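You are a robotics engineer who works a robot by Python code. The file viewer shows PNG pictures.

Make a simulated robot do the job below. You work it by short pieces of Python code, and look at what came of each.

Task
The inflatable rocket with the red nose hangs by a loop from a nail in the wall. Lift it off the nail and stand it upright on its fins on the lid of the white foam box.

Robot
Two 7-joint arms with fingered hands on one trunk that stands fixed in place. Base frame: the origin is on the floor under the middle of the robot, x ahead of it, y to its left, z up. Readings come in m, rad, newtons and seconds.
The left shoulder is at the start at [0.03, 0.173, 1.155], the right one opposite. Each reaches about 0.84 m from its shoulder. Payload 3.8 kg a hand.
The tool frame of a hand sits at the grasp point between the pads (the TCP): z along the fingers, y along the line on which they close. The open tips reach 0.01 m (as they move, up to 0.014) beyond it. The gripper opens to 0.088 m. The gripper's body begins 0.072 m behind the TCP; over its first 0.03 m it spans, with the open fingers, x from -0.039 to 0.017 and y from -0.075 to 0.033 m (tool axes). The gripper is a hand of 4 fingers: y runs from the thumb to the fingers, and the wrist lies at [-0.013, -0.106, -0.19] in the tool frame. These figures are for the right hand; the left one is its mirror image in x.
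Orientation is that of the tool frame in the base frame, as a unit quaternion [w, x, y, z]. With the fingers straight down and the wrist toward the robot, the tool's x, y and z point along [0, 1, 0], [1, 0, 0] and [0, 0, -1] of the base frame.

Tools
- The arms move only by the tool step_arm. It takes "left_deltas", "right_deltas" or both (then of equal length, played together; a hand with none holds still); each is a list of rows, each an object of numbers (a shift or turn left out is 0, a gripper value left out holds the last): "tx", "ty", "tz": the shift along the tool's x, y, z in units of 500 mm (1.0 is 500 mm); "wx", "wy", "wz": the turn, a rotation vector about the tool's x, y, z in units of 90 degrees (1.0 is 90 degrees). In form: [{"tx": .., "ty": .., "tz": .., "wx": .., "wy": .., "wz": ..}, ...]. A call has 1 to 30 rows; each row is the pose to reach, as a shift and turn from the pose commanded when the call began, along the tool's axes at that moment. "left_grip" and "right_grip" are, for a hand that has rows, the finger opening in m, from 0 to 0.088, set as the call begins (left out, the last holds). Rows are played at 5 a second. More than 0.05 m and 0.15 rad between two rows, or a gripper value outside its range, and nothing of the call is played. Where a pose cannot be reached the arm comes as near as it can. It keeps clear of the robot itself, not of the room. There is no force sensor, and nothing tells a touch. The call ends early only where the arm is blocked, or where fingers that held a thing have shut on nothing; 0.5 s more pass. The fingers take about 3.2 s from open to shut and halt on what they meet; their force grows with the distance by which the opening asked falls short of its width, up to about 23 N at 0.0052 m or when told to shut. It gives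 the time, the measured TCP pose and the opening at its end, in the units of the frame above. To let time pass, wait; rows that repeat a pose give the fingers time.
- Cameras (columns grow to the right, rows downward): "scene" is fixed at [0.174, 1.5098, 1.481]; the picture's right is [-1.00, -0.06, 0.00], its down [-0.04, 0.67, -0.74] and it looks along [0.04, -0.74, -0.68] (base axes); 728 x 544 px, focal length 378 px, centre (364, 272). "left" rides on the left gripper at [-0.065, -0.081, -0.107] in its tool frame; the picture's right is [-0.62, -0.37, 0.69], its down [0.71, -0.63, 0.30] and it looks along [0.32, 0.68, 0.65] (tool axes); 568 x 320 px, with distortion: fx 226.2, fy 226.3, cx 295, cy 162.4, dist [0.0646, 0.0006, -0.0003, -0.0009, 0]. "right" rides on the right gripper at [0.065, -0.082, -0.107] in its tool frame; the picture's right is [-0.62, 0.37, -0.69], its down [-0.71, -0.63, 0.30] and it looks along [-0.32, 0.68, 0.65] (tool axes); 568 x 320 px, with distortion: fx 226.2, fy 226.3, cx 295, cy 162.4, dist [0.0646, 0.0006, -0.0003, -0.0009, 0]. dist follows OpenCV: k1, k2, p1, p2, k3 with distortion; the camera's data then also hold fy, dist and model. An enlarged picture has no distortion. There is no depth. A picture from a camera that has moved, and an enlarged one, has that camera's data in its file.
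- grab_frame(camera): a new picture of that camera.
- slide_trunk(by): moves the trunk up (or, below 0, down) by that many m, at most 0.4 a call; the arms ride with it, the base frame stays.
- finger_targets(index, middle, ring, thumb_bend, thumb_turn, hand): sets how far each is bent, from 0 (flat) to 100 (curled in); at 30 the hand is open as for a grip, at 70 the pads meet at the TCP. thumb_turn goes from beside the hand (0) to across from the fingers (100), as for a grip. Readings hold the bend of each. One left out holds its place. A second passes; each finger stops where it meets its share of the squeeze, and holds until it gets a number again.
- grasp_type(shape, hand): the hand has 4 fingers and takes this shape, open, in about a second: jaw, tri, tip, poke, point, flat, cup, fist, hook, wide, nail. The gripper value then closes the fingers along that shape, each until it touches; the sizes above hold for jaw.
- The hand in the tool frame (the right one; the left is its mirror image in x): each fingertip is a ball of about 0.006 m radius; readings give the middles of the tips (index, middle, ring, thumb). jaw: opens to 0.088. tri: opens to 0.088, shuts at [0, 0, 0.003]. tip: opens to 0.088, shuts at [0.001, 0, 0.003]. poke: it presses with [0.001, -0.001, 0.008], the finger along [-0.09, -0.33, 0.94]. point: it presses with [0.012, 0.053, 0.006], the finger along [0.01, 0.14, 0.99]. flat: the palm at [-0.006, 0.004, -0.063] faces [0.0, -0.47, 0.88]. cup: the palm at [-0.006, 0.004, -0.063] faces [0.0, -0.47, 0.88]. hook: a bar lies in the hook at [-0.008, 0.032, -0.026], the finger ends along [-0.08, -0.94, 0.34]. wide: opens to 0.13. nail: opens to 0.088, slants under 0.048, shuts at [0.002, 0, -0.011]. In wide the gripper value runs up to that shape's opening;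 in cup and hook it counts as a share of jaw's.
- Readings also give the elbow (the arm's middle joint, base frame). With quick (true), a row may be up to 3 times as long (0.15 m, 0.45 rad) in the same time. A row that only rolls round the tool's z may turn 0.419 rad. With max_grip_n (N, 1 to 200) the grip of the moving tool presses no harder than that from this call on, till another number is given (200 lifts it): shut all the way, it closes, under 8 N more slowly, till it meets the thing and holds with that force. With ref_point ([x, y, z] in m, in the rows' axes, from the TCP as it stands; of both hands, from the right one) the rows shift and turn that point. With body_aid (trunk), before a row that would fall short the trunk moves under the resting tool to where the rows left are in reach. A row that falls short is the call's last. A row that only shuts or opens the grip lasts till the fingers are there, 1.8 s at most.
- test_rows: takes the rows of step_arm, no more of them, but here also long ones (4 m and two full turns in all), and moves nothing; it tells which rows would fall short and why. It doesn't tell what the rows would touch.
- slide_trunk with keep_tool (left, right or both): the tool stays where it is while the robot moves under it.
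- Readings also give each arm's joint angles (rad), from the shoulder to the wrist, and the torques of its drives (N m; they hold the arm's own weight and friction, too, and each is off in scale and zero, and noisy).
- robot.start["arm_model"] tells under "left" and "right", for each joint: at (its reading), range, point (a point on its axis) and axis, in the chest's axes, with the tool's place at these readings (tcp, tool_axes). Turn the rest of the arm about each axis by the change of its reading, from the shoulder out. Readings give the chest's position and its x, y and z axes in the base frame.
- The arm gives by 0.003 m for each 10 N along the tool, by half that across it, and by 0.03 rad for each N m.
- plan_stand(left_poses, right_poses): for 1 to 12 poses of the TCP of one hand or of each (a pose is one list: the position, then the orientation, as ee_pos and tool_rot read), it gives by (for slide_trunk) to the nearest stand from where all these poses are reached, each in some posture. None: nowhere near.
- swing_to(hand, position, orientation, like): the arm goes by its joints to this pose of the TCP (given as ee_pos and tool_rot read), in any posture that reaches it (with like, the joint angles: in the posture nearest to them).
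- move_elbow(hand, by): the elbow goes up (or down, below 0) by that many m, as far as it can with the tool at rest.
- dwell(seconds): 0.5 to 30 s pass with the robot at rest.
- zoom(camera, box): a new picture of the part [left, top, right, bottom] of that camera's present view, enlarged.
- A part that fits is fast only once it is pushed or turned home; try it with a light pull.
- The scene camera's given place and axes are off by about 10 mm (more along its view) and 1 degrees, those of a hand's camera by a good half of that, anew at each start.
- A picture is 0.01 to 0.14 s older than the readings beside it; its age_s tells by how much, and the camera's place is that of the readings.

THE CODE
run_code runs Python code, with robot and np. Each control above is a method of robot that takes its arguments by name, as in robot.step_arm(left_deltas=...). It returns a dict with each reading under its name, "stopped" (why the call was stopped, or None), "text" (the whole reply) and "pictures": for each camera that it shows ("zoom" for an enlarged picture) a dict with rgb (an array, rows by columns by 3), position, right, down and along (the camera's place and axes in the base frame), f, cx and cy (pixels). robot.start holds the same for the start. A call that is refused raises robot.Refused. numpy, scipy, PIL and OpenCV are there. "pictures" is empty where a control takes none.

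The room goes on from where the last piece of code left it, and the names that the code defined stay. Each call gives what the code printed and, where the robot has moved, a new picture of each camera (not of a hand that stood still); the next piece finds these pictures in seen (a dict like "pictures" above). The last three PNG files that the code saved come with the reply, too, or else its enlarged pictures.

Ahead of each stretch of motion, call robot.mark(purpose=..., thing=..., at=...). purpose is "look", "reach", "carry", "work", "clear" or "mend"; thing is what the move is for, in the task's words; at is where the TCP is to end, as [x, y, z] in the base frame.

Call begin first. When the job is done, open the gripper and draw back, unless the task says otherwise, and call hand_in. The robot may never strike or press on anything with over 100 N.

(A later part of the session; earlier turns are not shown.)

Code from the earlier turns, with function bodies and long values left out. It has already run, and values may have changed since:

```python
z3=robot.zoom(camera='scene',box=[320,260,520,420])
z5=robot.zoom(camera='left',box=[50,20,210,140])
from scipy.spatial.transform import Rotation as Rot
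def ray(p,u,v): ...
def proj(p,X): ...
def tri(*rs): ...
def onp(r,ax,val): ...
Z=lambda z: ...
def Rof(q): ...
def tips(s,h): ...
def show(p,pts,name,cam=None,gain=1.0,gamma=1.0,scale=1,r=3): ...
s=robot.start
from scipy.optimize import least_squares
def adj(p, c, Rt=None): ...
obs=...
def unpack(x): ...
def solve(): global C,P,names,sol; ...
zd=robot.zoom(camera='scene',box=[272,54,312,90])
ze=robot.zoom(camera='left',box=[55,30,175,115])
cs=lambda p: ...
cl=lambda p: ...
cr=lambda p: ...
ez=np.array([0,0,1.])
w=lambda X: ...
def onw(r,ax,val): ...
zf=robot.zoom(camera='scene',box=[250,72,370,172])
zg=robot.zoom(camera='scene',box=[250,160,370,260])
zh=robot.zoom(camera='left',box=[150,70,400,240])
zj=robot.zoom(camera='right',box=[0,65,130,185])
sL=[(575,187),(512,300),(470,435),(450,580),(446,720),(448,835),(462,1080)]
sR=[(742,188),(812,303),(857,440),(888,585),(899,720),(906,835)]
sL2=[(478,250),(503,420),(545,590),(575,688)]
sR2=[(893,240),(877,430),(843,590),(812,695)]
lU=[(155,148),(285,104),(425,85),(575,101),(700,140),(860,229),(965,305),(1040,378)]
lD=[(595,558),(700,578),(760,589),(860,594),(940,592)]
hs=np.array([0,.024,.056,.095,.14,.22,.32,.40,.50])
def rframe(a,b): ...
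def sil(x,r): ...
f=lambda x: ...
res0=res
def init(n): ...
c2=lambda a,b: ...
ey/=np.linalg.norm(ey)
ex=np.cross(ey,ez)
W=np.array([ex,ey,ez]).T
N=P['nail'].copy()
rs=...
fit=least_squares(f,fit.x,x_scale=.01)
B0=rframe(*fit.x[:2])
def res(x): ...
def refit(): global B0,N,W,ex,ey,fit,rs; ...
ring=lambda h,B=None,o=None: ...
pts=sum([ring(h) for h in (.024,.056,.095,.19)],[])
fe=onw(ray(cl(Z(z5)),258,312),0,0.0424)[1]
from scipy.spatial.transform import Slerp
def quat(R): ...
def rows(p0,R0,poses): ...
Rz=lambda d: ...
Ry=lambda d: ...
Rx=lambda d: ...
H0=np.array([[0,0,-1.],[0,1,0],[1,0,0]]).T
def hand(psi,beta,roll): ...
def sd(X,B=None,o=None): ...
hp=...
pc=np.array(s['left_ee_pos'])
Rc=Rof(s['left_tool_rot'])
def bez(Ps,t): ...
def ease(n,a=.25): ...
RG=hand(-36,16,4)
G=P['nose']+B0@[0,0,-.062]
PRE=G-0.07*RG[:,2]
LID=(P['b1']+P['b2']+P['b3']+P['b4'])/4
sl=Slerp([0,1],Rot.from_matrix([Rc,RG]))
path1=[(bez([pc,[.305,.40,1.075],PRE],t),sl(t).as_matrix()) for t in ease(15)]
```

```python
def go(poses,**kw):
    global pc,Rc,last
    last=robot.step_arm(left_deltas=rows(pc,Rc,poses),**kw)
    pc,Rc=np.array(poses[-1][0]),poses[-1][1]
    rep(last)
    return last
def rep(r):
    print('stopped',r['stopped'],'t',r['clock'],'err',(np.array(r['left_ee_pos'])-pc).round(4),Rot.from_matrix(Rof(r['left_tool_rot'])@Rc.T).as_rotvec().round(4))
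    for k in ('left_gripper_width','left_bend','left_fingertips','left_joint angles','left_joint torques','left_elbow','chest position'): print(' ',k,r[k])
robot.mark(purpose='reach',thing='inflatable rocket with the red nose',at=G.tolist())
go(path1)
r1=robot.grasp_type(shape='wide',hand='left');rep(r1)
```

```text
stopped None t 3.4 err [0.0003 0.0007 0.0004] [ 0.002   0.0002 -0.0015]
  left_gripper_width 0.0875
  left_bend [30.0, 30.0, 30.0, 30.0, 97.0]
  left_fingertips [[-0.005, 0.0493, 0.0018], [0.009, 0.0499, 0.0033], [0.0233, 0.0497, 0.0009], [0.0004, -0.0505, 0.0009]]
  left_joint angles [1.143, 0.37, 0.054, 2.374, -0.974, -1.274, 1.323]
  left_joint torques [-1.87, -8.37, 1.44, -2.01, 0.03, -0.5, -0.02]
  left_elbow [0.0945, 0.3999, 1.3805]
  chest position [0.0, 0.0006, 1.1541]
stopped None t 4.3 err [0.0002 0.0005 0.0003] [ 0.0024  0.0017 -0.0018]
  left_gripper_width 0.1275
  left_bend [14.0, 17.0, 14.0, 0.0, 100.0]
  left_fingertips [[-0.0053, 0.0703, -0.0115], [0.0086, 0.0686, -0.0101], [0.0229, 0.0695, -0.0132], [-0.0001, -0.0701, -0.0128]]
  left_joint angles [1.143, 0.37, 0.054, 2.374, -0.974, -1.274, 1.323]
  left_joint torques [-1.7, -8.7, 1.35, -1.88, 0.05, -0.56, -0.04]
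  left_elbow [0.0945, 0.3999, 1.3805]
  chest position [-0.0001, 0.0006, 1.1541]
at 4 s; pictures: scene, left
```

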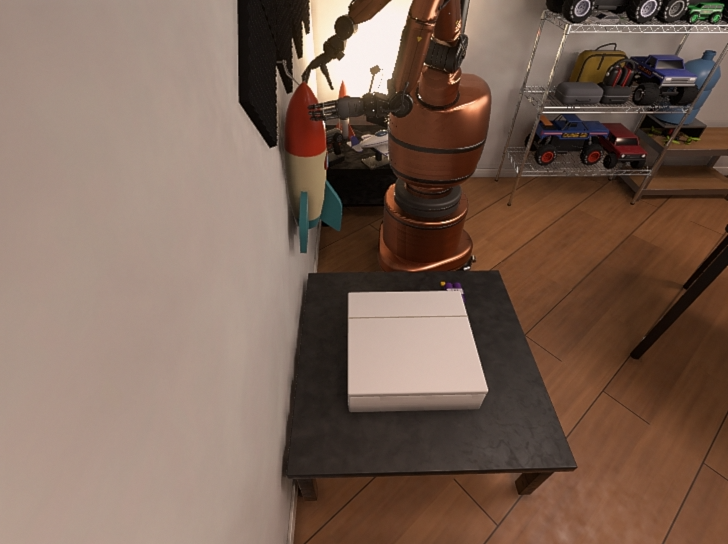

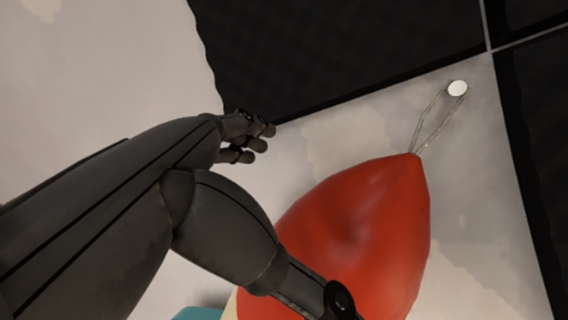

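```python
L1=seen['left']
y1=robot.zoom(camera='left',box=[380,70,500,170])
y2=robot.zoom(camera='scene',box=[270,55,370,135])
y3=robot.zoom(camera='left',box=[170,70,500,320])
pts=sum([ring(h) for h in (.024,.056,.095,.19)],[])+[P[n] for n in ('nail','nose','kink','kink2','ltop')]+list(tips(r1,'left'))
show(cl(Z(y1)),pts,'a.png',gamma=.8,scale=2,r=2);show(cs(Z(y2)),pts,'b.png',gamma=.7,scale=2,r=2);show(cl(Z(y3)),pts,'c.png',gamma=.8,scale=2,r=2)
```

```text
at 4 s; pictures: a.png, b.png, c.png
```

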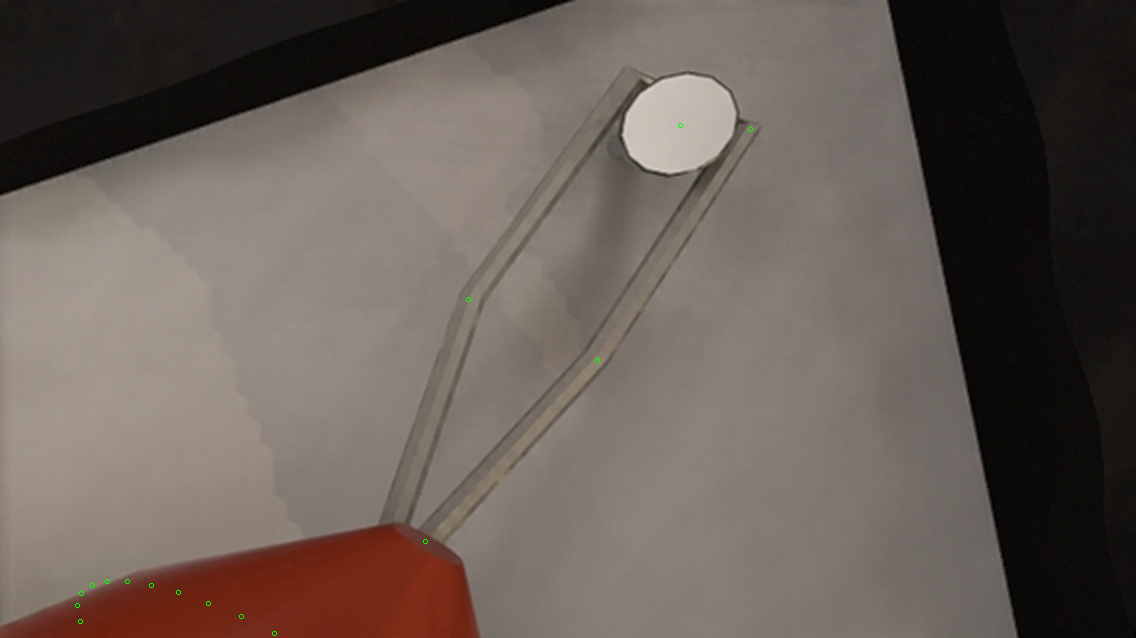

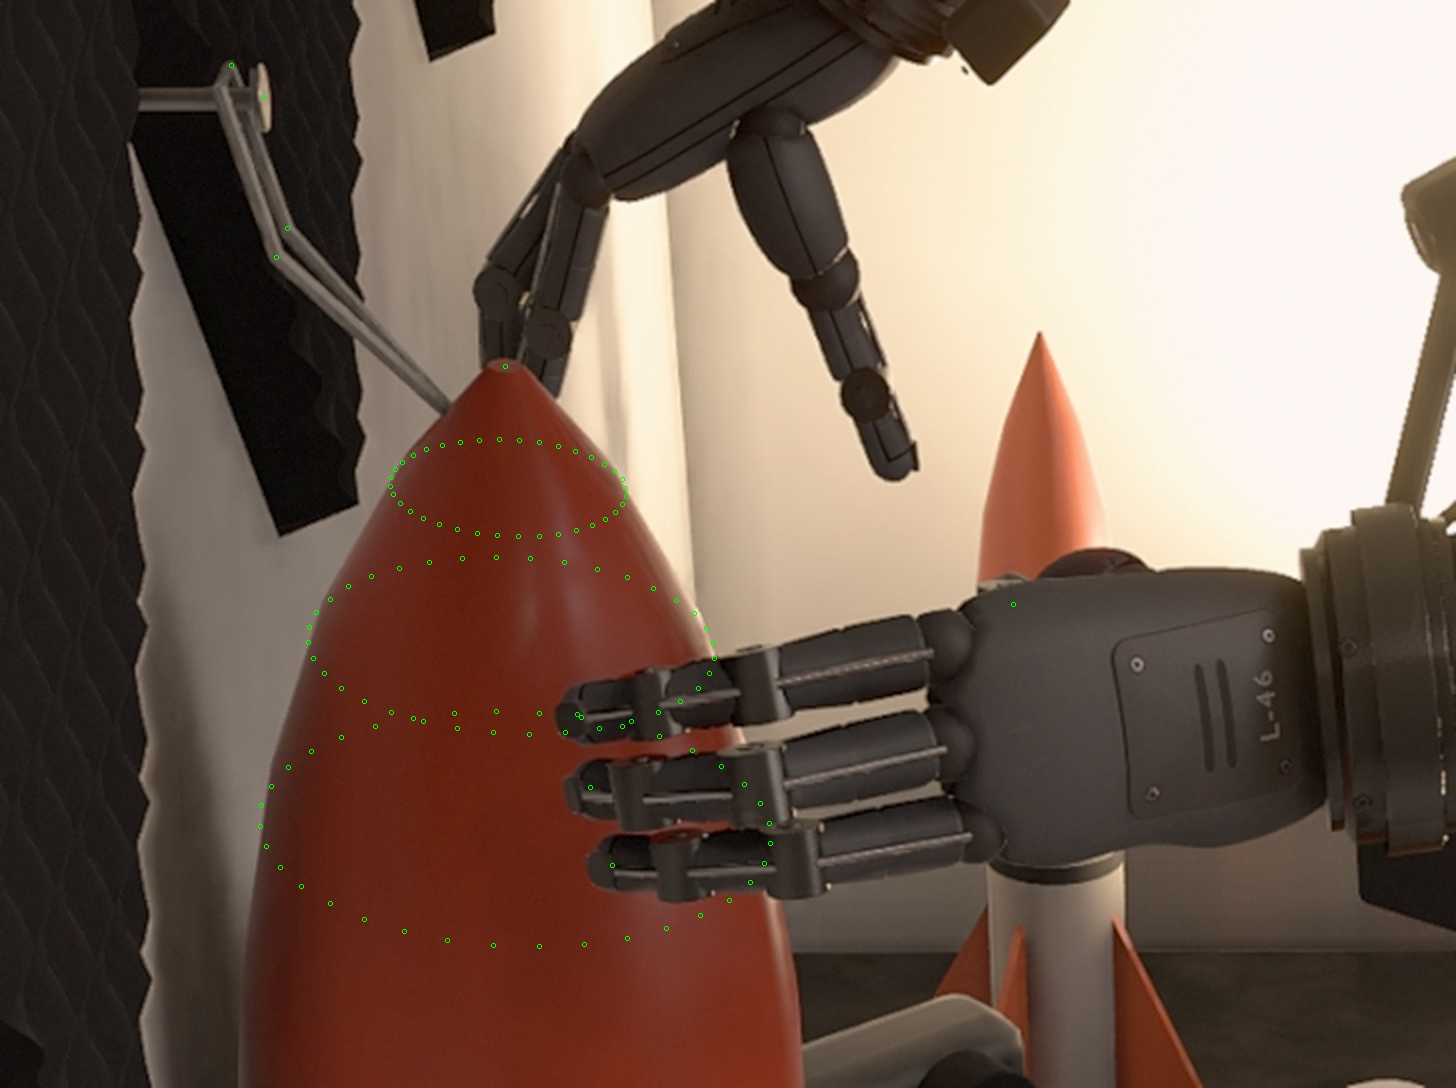

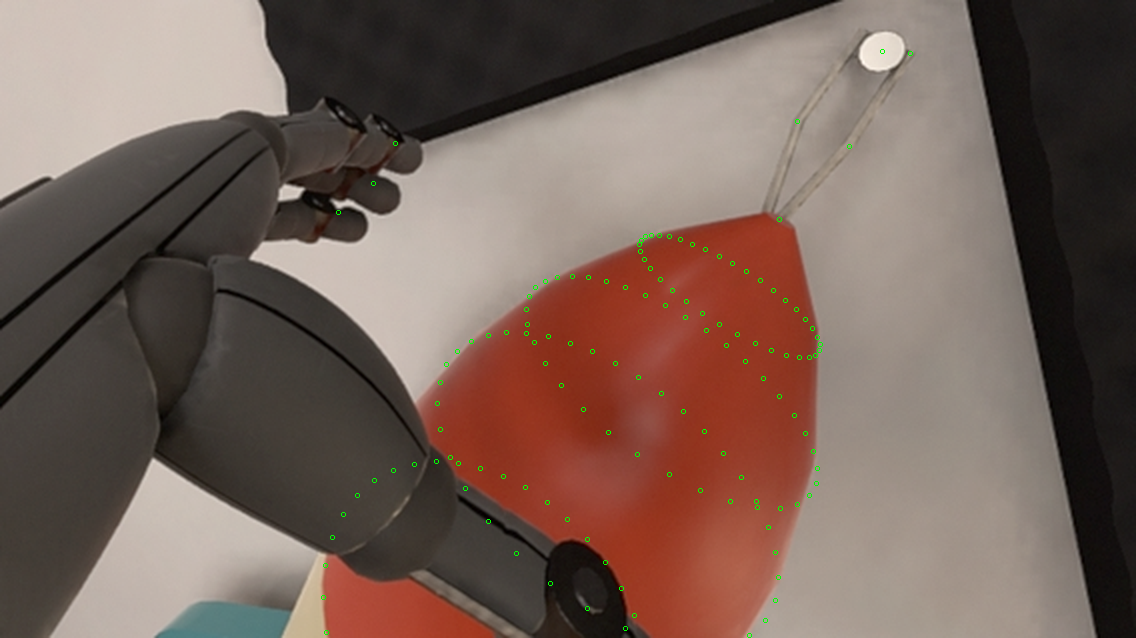

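```python
G2=G+0.002*RG[:,2]
robot.mark(purpose='reach',thing='inflatable rocket with the red nose',at=G2.tolist())
p0=pc.copy()
r2=go([(p0+(G2-p0)*t,RG) for t in ease(6,.35)])
r3=go([(G2,RG)],left_grip=0.0,max_grip_n=7)
```

```text
stopped None t 6.2 err [-0.0011 -0.0015 -0.0008] [ 0.0015 -0.0008 -0.0047]
  left_gripper_width 0.1293
  left_bend [13.0, 15.0, 12.0, 0.0, 100.0]
  left_fingertips [[-0.0051, 0.0708, -0.0121], [0.0086, 0.0714, -0.0111], [0.0237, 0.0715, -0.0139], [-0.0002, -0.0715, -0.0137]]
  left_joint angles [0.998, 0.476, 0.136, 2.334, -0.744, -1.23, 1.185]
  left_joint torques [-2.4, -9.26, 2.13, -1.59, -0.02, -0.53, -0.03]
  left_elbow [0.131, 0.4066, 1.3542]
  chest position [-0.0001, 0.0005, 1.1541]
stopped None t 8.7 err [-0.0011 -0.0006  0.0001] [ 0.0042 -0.0015 -0.005 ]
  left_gripper_width 0.0793
  left_bend [33.0, 34.0, 34.0, 35.0, 96.0]
  left_fingertips [[-0.005, 0.0466, 0.0028], [0.0083, 0.0456, 0.0028], [0.0234, 0.0462, -0.0002], [-0.0012, -0.0531, -0.0005]]
  left_joint angles [0.998, 0.473, 0.136, 2.335, -0.745, -1.23, 1.187]
  left_joint torques [-2.61, -8.44, 1.95, -1.67, 0.0, -0.29, -0.06]
  left_elbow [0.1321, 0.406, 1.359]
  chest position [-0.0003, 0.0005, 1.1541]
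at 9 s; pictures: scene, left
```

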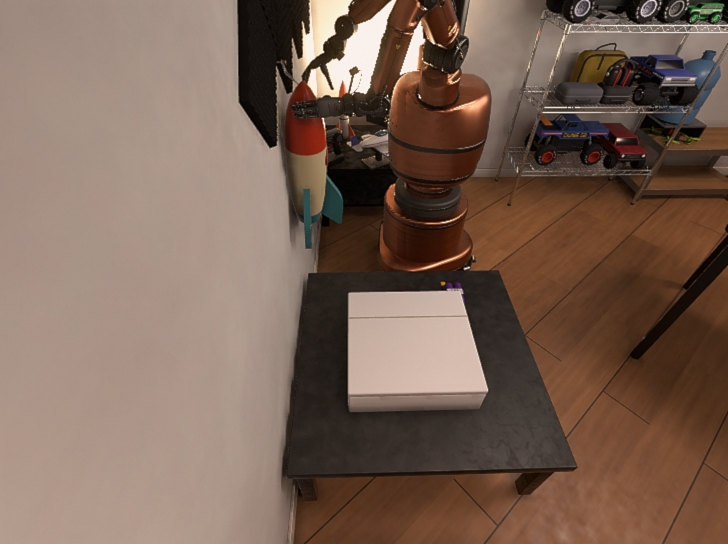

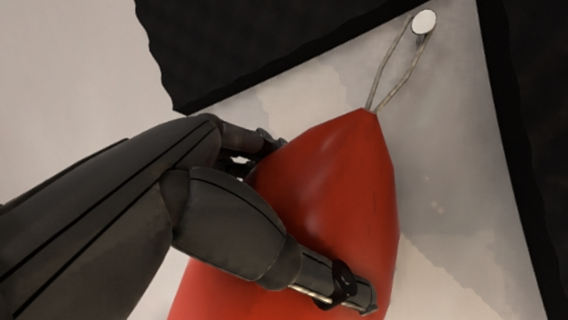

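```python
y4=robot.zoom(camera='left',box=[330,0,480,125])
y5=robot.zoom(camera='scene',box=[270,55,370,135])
y6=robot.zoom(camera='left',box=[170,90,450,320])
y7=robot.zoom(camera='scene',box=[250,160,370,260])
y8=robot.zoom(camera='scene',box=[272,54,312,90])
y9=robot.zoom(camera='right',box=[0,65,130,185])
pts=sum([ring(h) for h in (.024,.056,.095,.19)],[])+[P[n] for n in ('nail','nose','kink','kink2','ltop')]+list(tips(r3,'left'))
show(cl(Z(y4)),pts,'a.png',gamma=.8,scale=2,r=2);show(cs(Z(y5)),pts,'b.png',gamma=.7,scale=2,r=2);show(cl(Z(y6)),pts,'c.png',gamma=.7,scale=2,r=2)
print(y9.get('left_fingertips'),y9.get('clock'))
```

```text
None None
at 9 s; pictures: a.png, b.png, c.png
```

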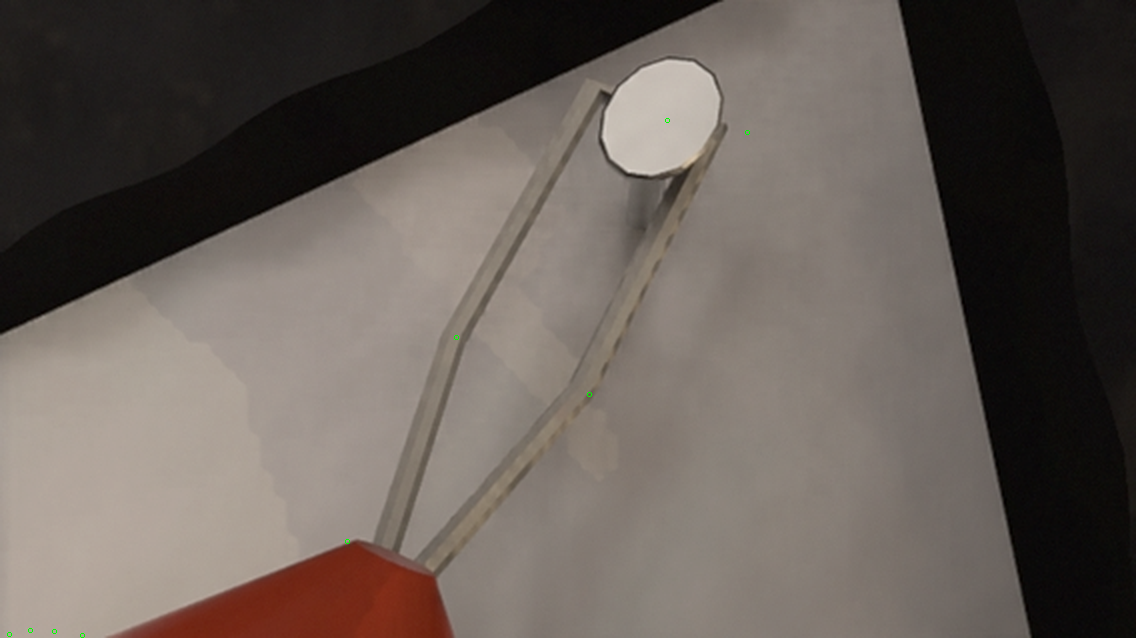

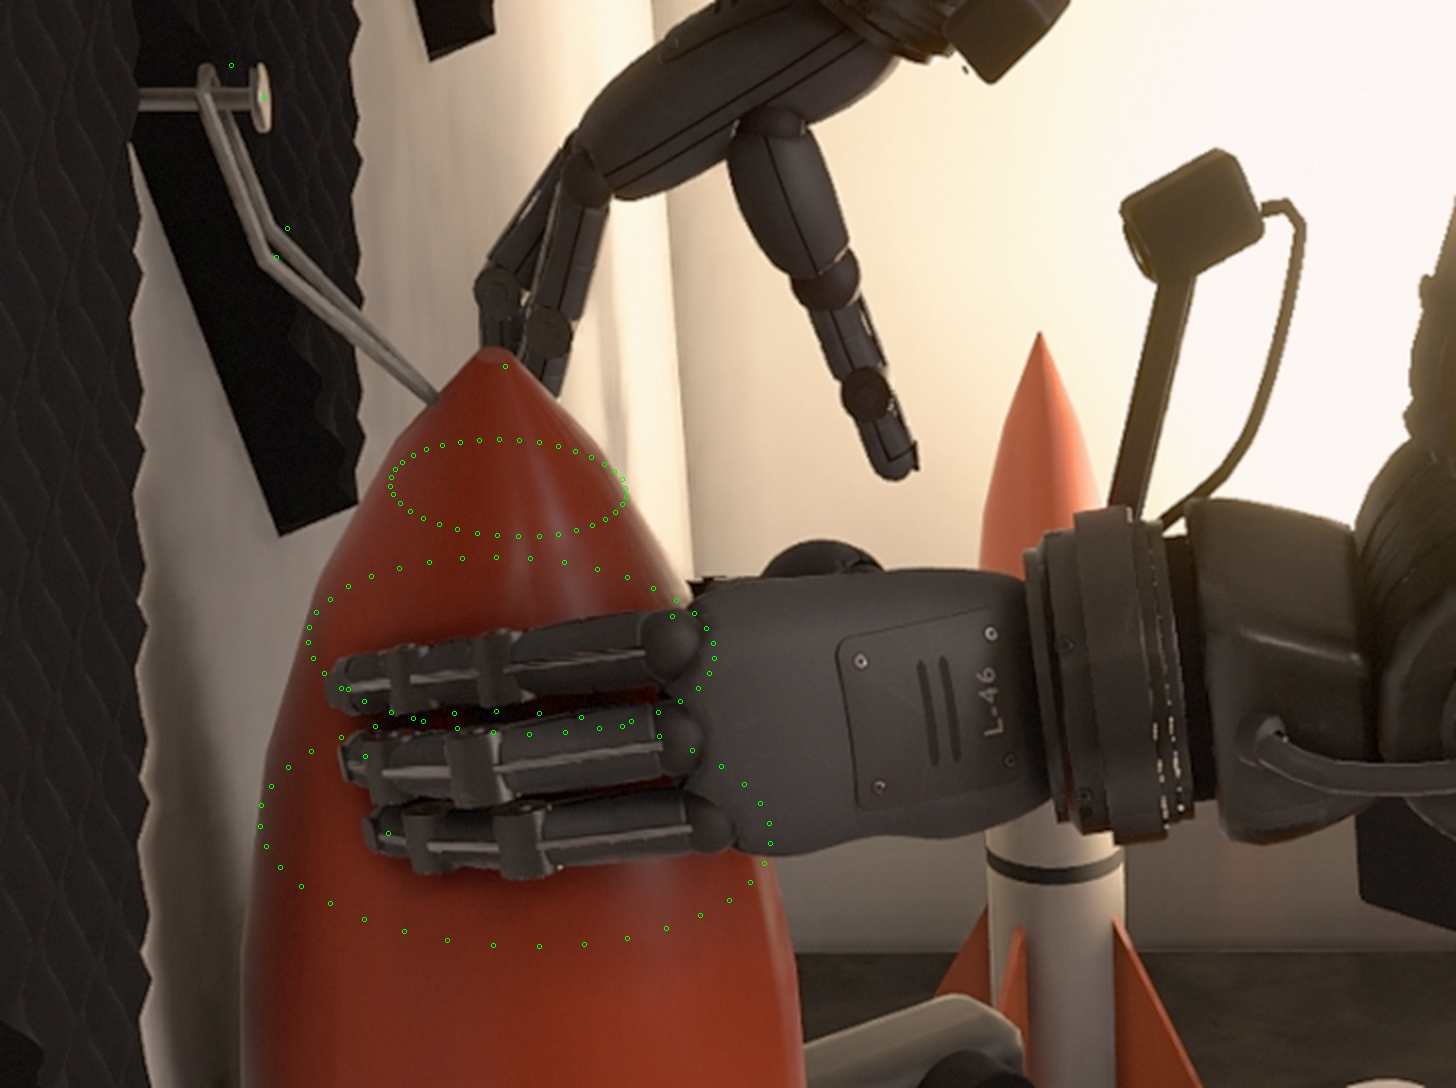

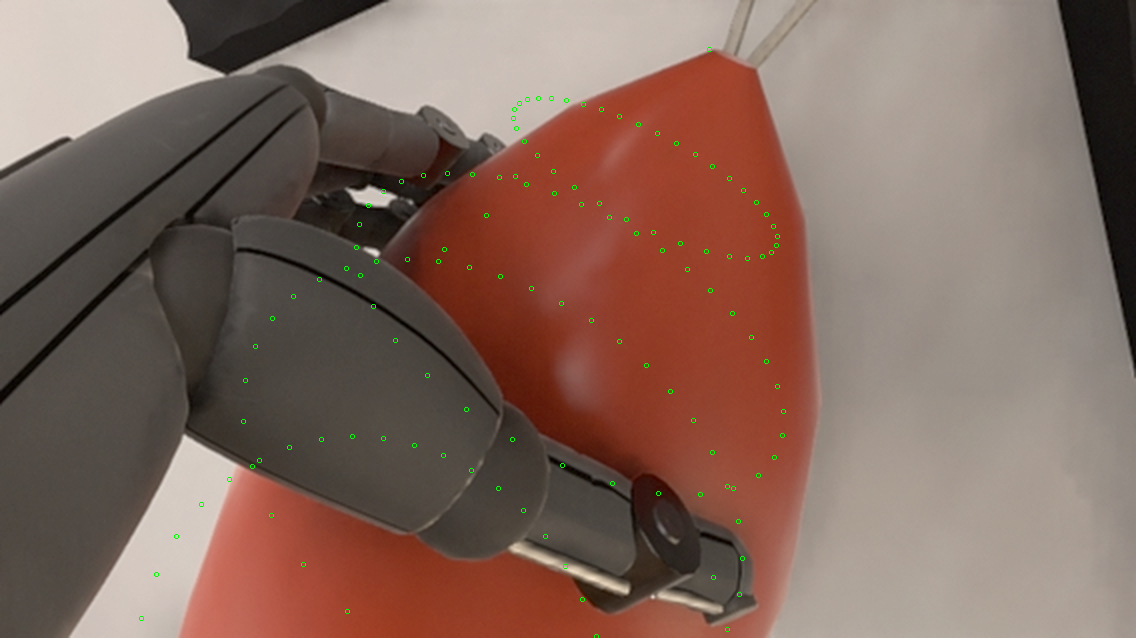

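```python
pts=[P[n] for n in ('nail','nose','kink','kink2','ltop','mfin','yfin','ffin','ffintop','win')]
show(cs(Z(y7)),pts,'a.png',gamma=.7,scale=2,r=3);show(cs(Z(y8)),pts,'b.png',gamma=.7,scale=2,r=3);show(cr(Z(y9)),pts,'c.png',gamma=.7,scale=2,r=3)
```

```text
at 9 s; pictures: a.png, b.png, c.png
```

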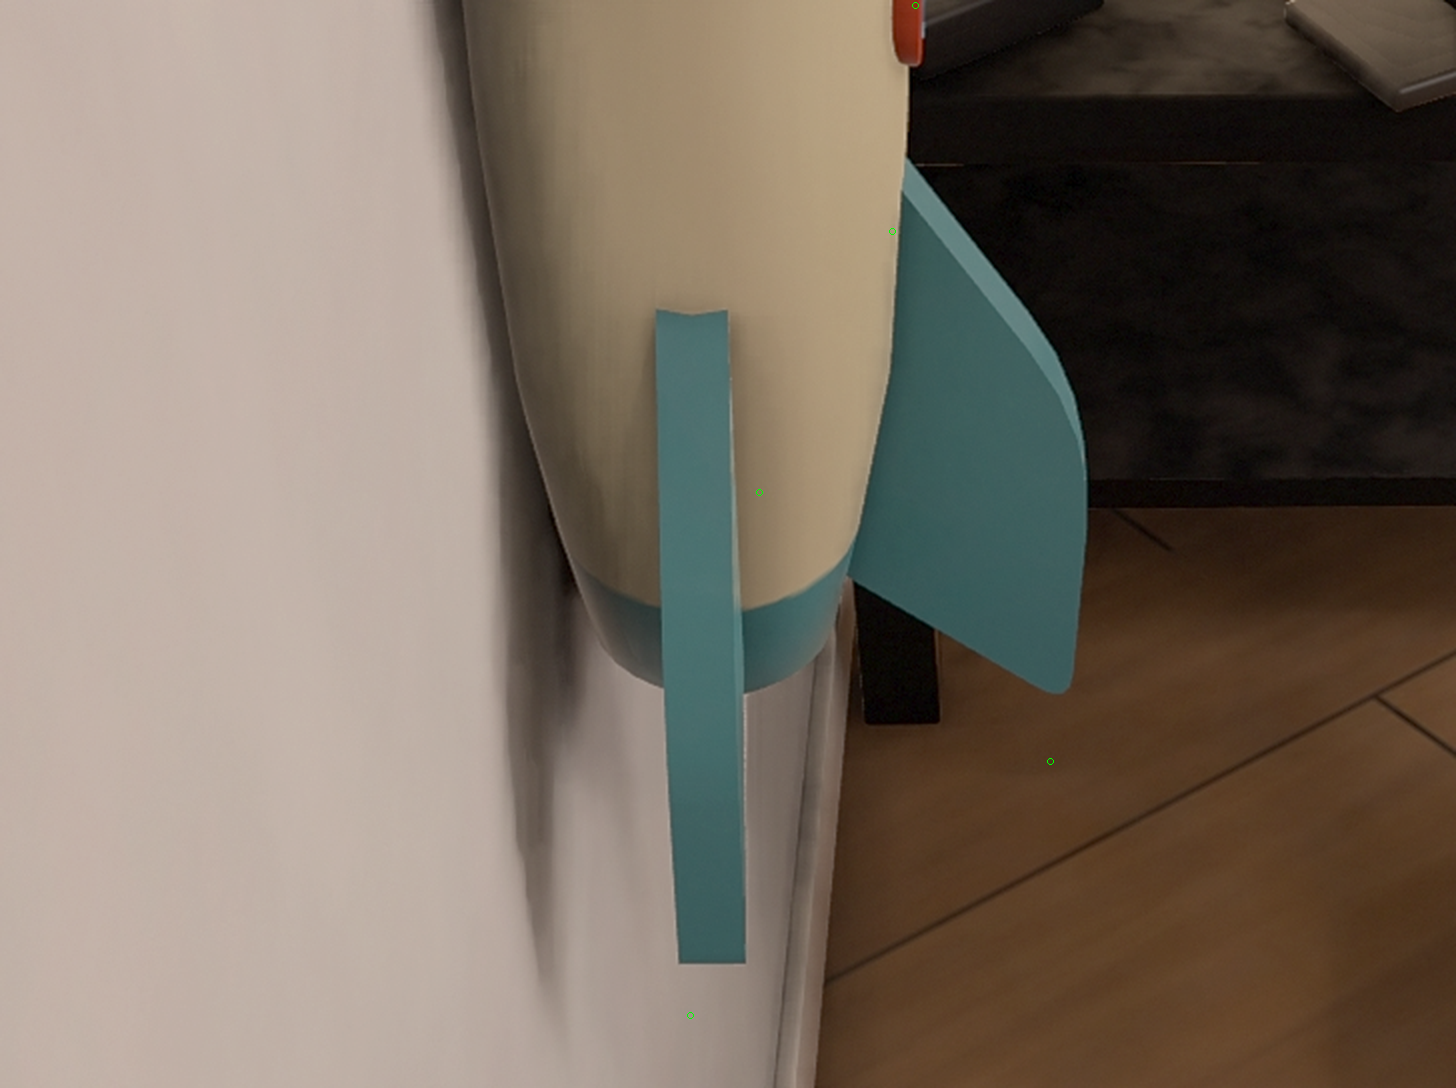

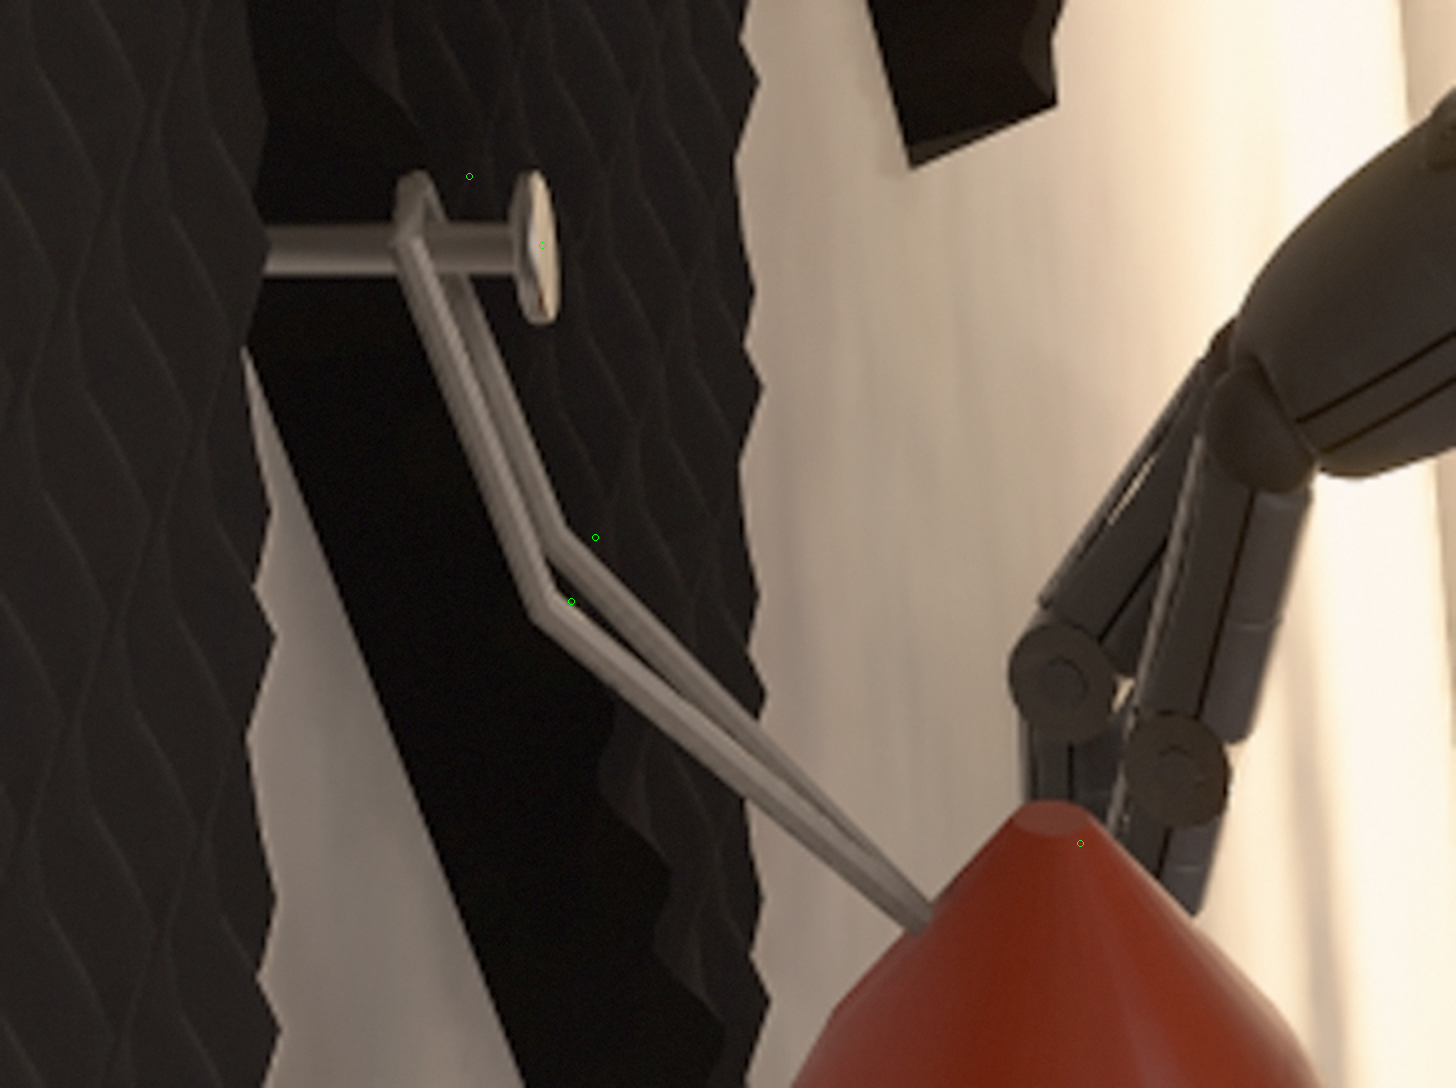

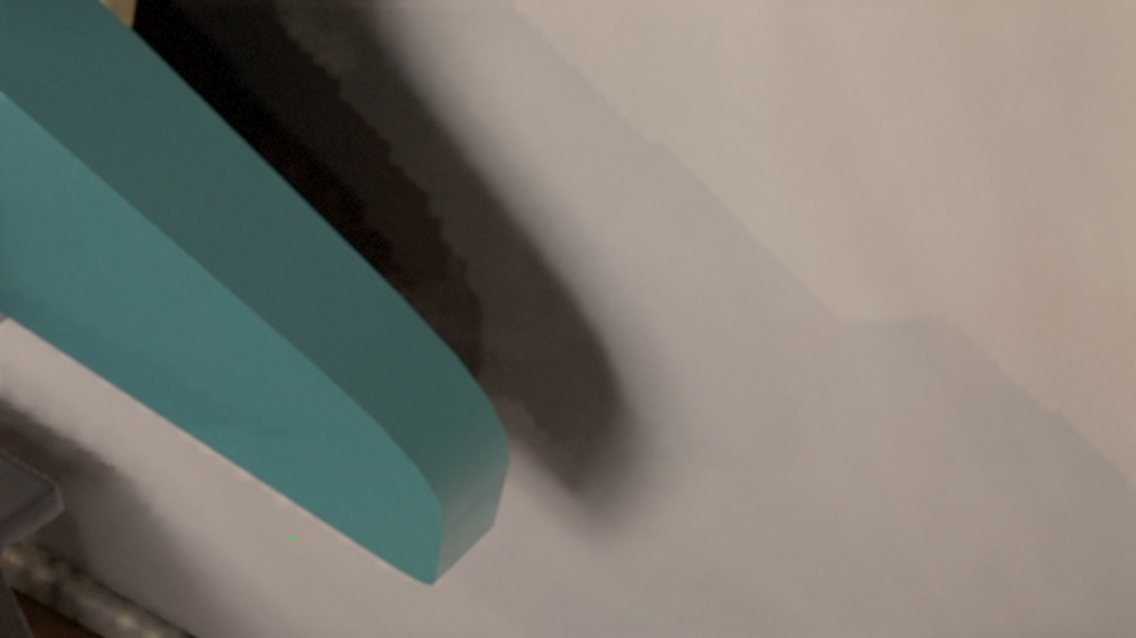

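```python
P['ltop2']=tri(ray(cs(Z(zd)),223,111),ray(cl(Z(y1)),316.5,38))[0]
P['yfinb']=W@onw(ray(cs(Z(zg)),311,506.5),1,w(P['yfin'])[1])+N
print(w(P['ltop2']),w(P['yfinb']))
M={n:(P[n]-P['nose'])@B0 for n in ('nose','kink','kink2','ltop','ltop2','mfin','yfin','yfinb','ffin','ffintop','win')}
def rpose(ob,B,o,nail=None,sils=()):
    # nail: (picture,uv) to take out the small shift of the hand camera
    def shift(p):
        return p
    def f(x):
        Bn=Rot.from_rotvec(x[3:6]).as_matrix()@B;on=o+x[:3];r=[]
        for n,p,uv,sg in ob: r+=list((proj(p,on+Bn@M[n])-np.array(uv)/2)/sg)
        for p,uv in sils:
            oo,d=ray(p,uv[0]/2,uv[1]/2);t=(on-oo)@d+np.linspace(-.1,.6,1400)
            Q=(oo+t[:,None]*d-on)@Bn;h=-Q[:,2]
            r.append((np.hypot(Q[:,0],Q[:,1]/fit.x[2])-np.interp(h,hs,fit.x[3:])+np.maximum(0,-h)+np.maximum(0,h-.52)).min()/.0008)
        return np.array(r)
    so=least_squares(f,np.zeros(6),x_scale=.01);print('res',f(so.x).round(1))
    Bn=Rot.from_rotvec(so.x[3:]).as_matrix()@B;on=o+so.x[:3]
    print('sd',np.sqrt(np.diag(np.linalg.inv(so.jac.T@so.jac))).round(4))
    print('rot in wall frame xyz',Rot.from_matrix(W.T@Bn).as_euler('xyz',degrees=True).round(2))
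    return Bn,on
def nailfix(p,uv):
    o,d=ray(p,uv[0]/2,uv[1]/2);e=(N-o)-d*((N-o)@d);q=dict(p);q['position']=o+e;print('cam shift',e.round(4));return q
l4=nailfix(cl(Z(y4)),(661,117))
ob=[('nose',l4,(396,558),1.5),('kink',l4,(580,391),1.5),('kink2',l4,(453,339),1.5),('ltop2',l4,(595,89),1.5),('ltop',l4,(716,135),3),
('nose',cs(Z(y8)),(1051,817),2),('kink2',cs(Z(y8)),(545,610),2),('ltop',cs(Z(y8)),(416,183),3),('ltop2',cs(Z(y8)),(407,238),3),
('yfin',cs(Z(y7)),(745,963),2),('yfinb',cs(Z(y7)),(679,963),2),('ffin',cs(Z(y7)),(1068,684),3),('mfin',cr(Z(y9)),(433,584),3)]
B1,o1=rpose(ob,B0,P['nose'])
for n in M: print(n,w(o1+B1@M[n]))
def inhand(r,B,o):
    R=Rof(r['left_tool_rot']);return R.T@B,R.T@(o-np.array(r['left_ee_pos']))
print('tips in rocket',((tips(r3,'left')-o1)@B1).round(4),sd(tips(r3,'left'),B1,o1).round(4))
```

```text
[0.0073 0.0068 0.0037] [ 0.0084  0.146  -0.5631]
cam shift [ 0.0002 -0.0007 -0.0001]
res [-0.5 -1.2  1.5  0.3 -0.8  1.3  0.1  0.   0.1 -0.6  0.1  0.6 -0.4 -0.4
  0.4  0.   0.1  0.3  0.6 -0.   0.3  0.4 -0.7 -0.7  0.3 -0.7]
sd [0.0002 0.0002 0.0001 0.0022 0.0014 0.0049]
rot in wall frame xyz [-3.9  -3.31  4.68]
nose [-0.04   -0.0034 -0.0492]
kink [ 0.0037 -0.0082 -0.0263]
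kink2 [ 0.0027  0.0081 -0.0276]
ltop [ 0.0112 -0.0051  0.0037]
ltop2 [0.0105 0.0092 0.003 ]
mfin [-0.0067 -0.1837 -0.5593]
yfin [-0.0284  0.112  -0.572 ]
yfinb [-0.0068  0.1137 -0.571 ]
ffin [-0.1296 -0.0384 -0.5718]
ffintop [-0.0858 -0.0165 -0.3599]
win [-0.095  -0.0227 -0.2885]
tips in rocket [[ 0.0319  0.0384 -0.0527]
 [ 0.0293  0.0415 -0.0654]
 [ 0.0253  0.048  -0.0788]
 [-0.0362 -0.033  -0.0678]] [0.0057 0.0019 0.0004 0.0004]
at 9 s; pictures: none, as the robot has not moved
```

```python
T=pc+W@[0,-.0005,.016]
robot.mark(purpose='carry',thing='inflatable rocket with the red nose',at=T.tolist())
p0=pc.copy()
r4=go([(p0+(T-p0)*t,RG) for t in ease(4,.35)])
u1=robot.zoom(camera='left',box=[330,0,480,125])
u2=robot.zoom(camera='scene',box=[272,48,312,84])
u3=robot.zoom(camera='scene',box=[250,160,370,260])
u4=robot.zoom(camera='right',box=[0,65,130,185])
u5=robot.zoom(camera='left',box=[170,90,450,320])
Bh,oh=inhand(r3,B1,o1)
def pred(r): R=Rof(r['left_tool_rot']);return R@Bh,R@oh+np.array(r['left_ee_pos'])
Bp,op=pred(r4);pts=[op+Bp@M[n] for n in M]+[N]
show(cl(Z(u1)),pts,'a.png',gamma=.8,scale=2,r=2);show(cs(Z(u2)),pts,'b.png',gamma=.7,scale=2,r=3);show(cs(Z(u3)),pts,'c.png',gamma=.7,scale=2,r=3)
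```

```text
stopped None t 9.8 err [-0.0011 -0.0011 -0.0013] [ 0.0005  0.0006 -0.0028]
  left_gripper_width 0.0793
  left_bend [33.0, 34.0, 34.0, 34.0, 97.0]
  left_fingertips [[-0.0049, 0.0449, 0.0038], [0.0083, 0.0456, 0.0028], [0.0234, 0.0462, -0.0002], [0.0008, -0.0534, 0.0003]]
  left_joint angles [0.991, 0.422, 0.145, 2.349, -0.737, -1.201, 1.211]
  left_joint torques [-2.82, -9.25, 2.48, -2.06, 0.01, -0.71, 0.03]
  left_elbow [0.1228, 0.3961, 1.374]
  chest position [-0.0001, 0.0006, 1.1541]
at 10 s; pictures: scene, left, a.png, b.png, c.png
```

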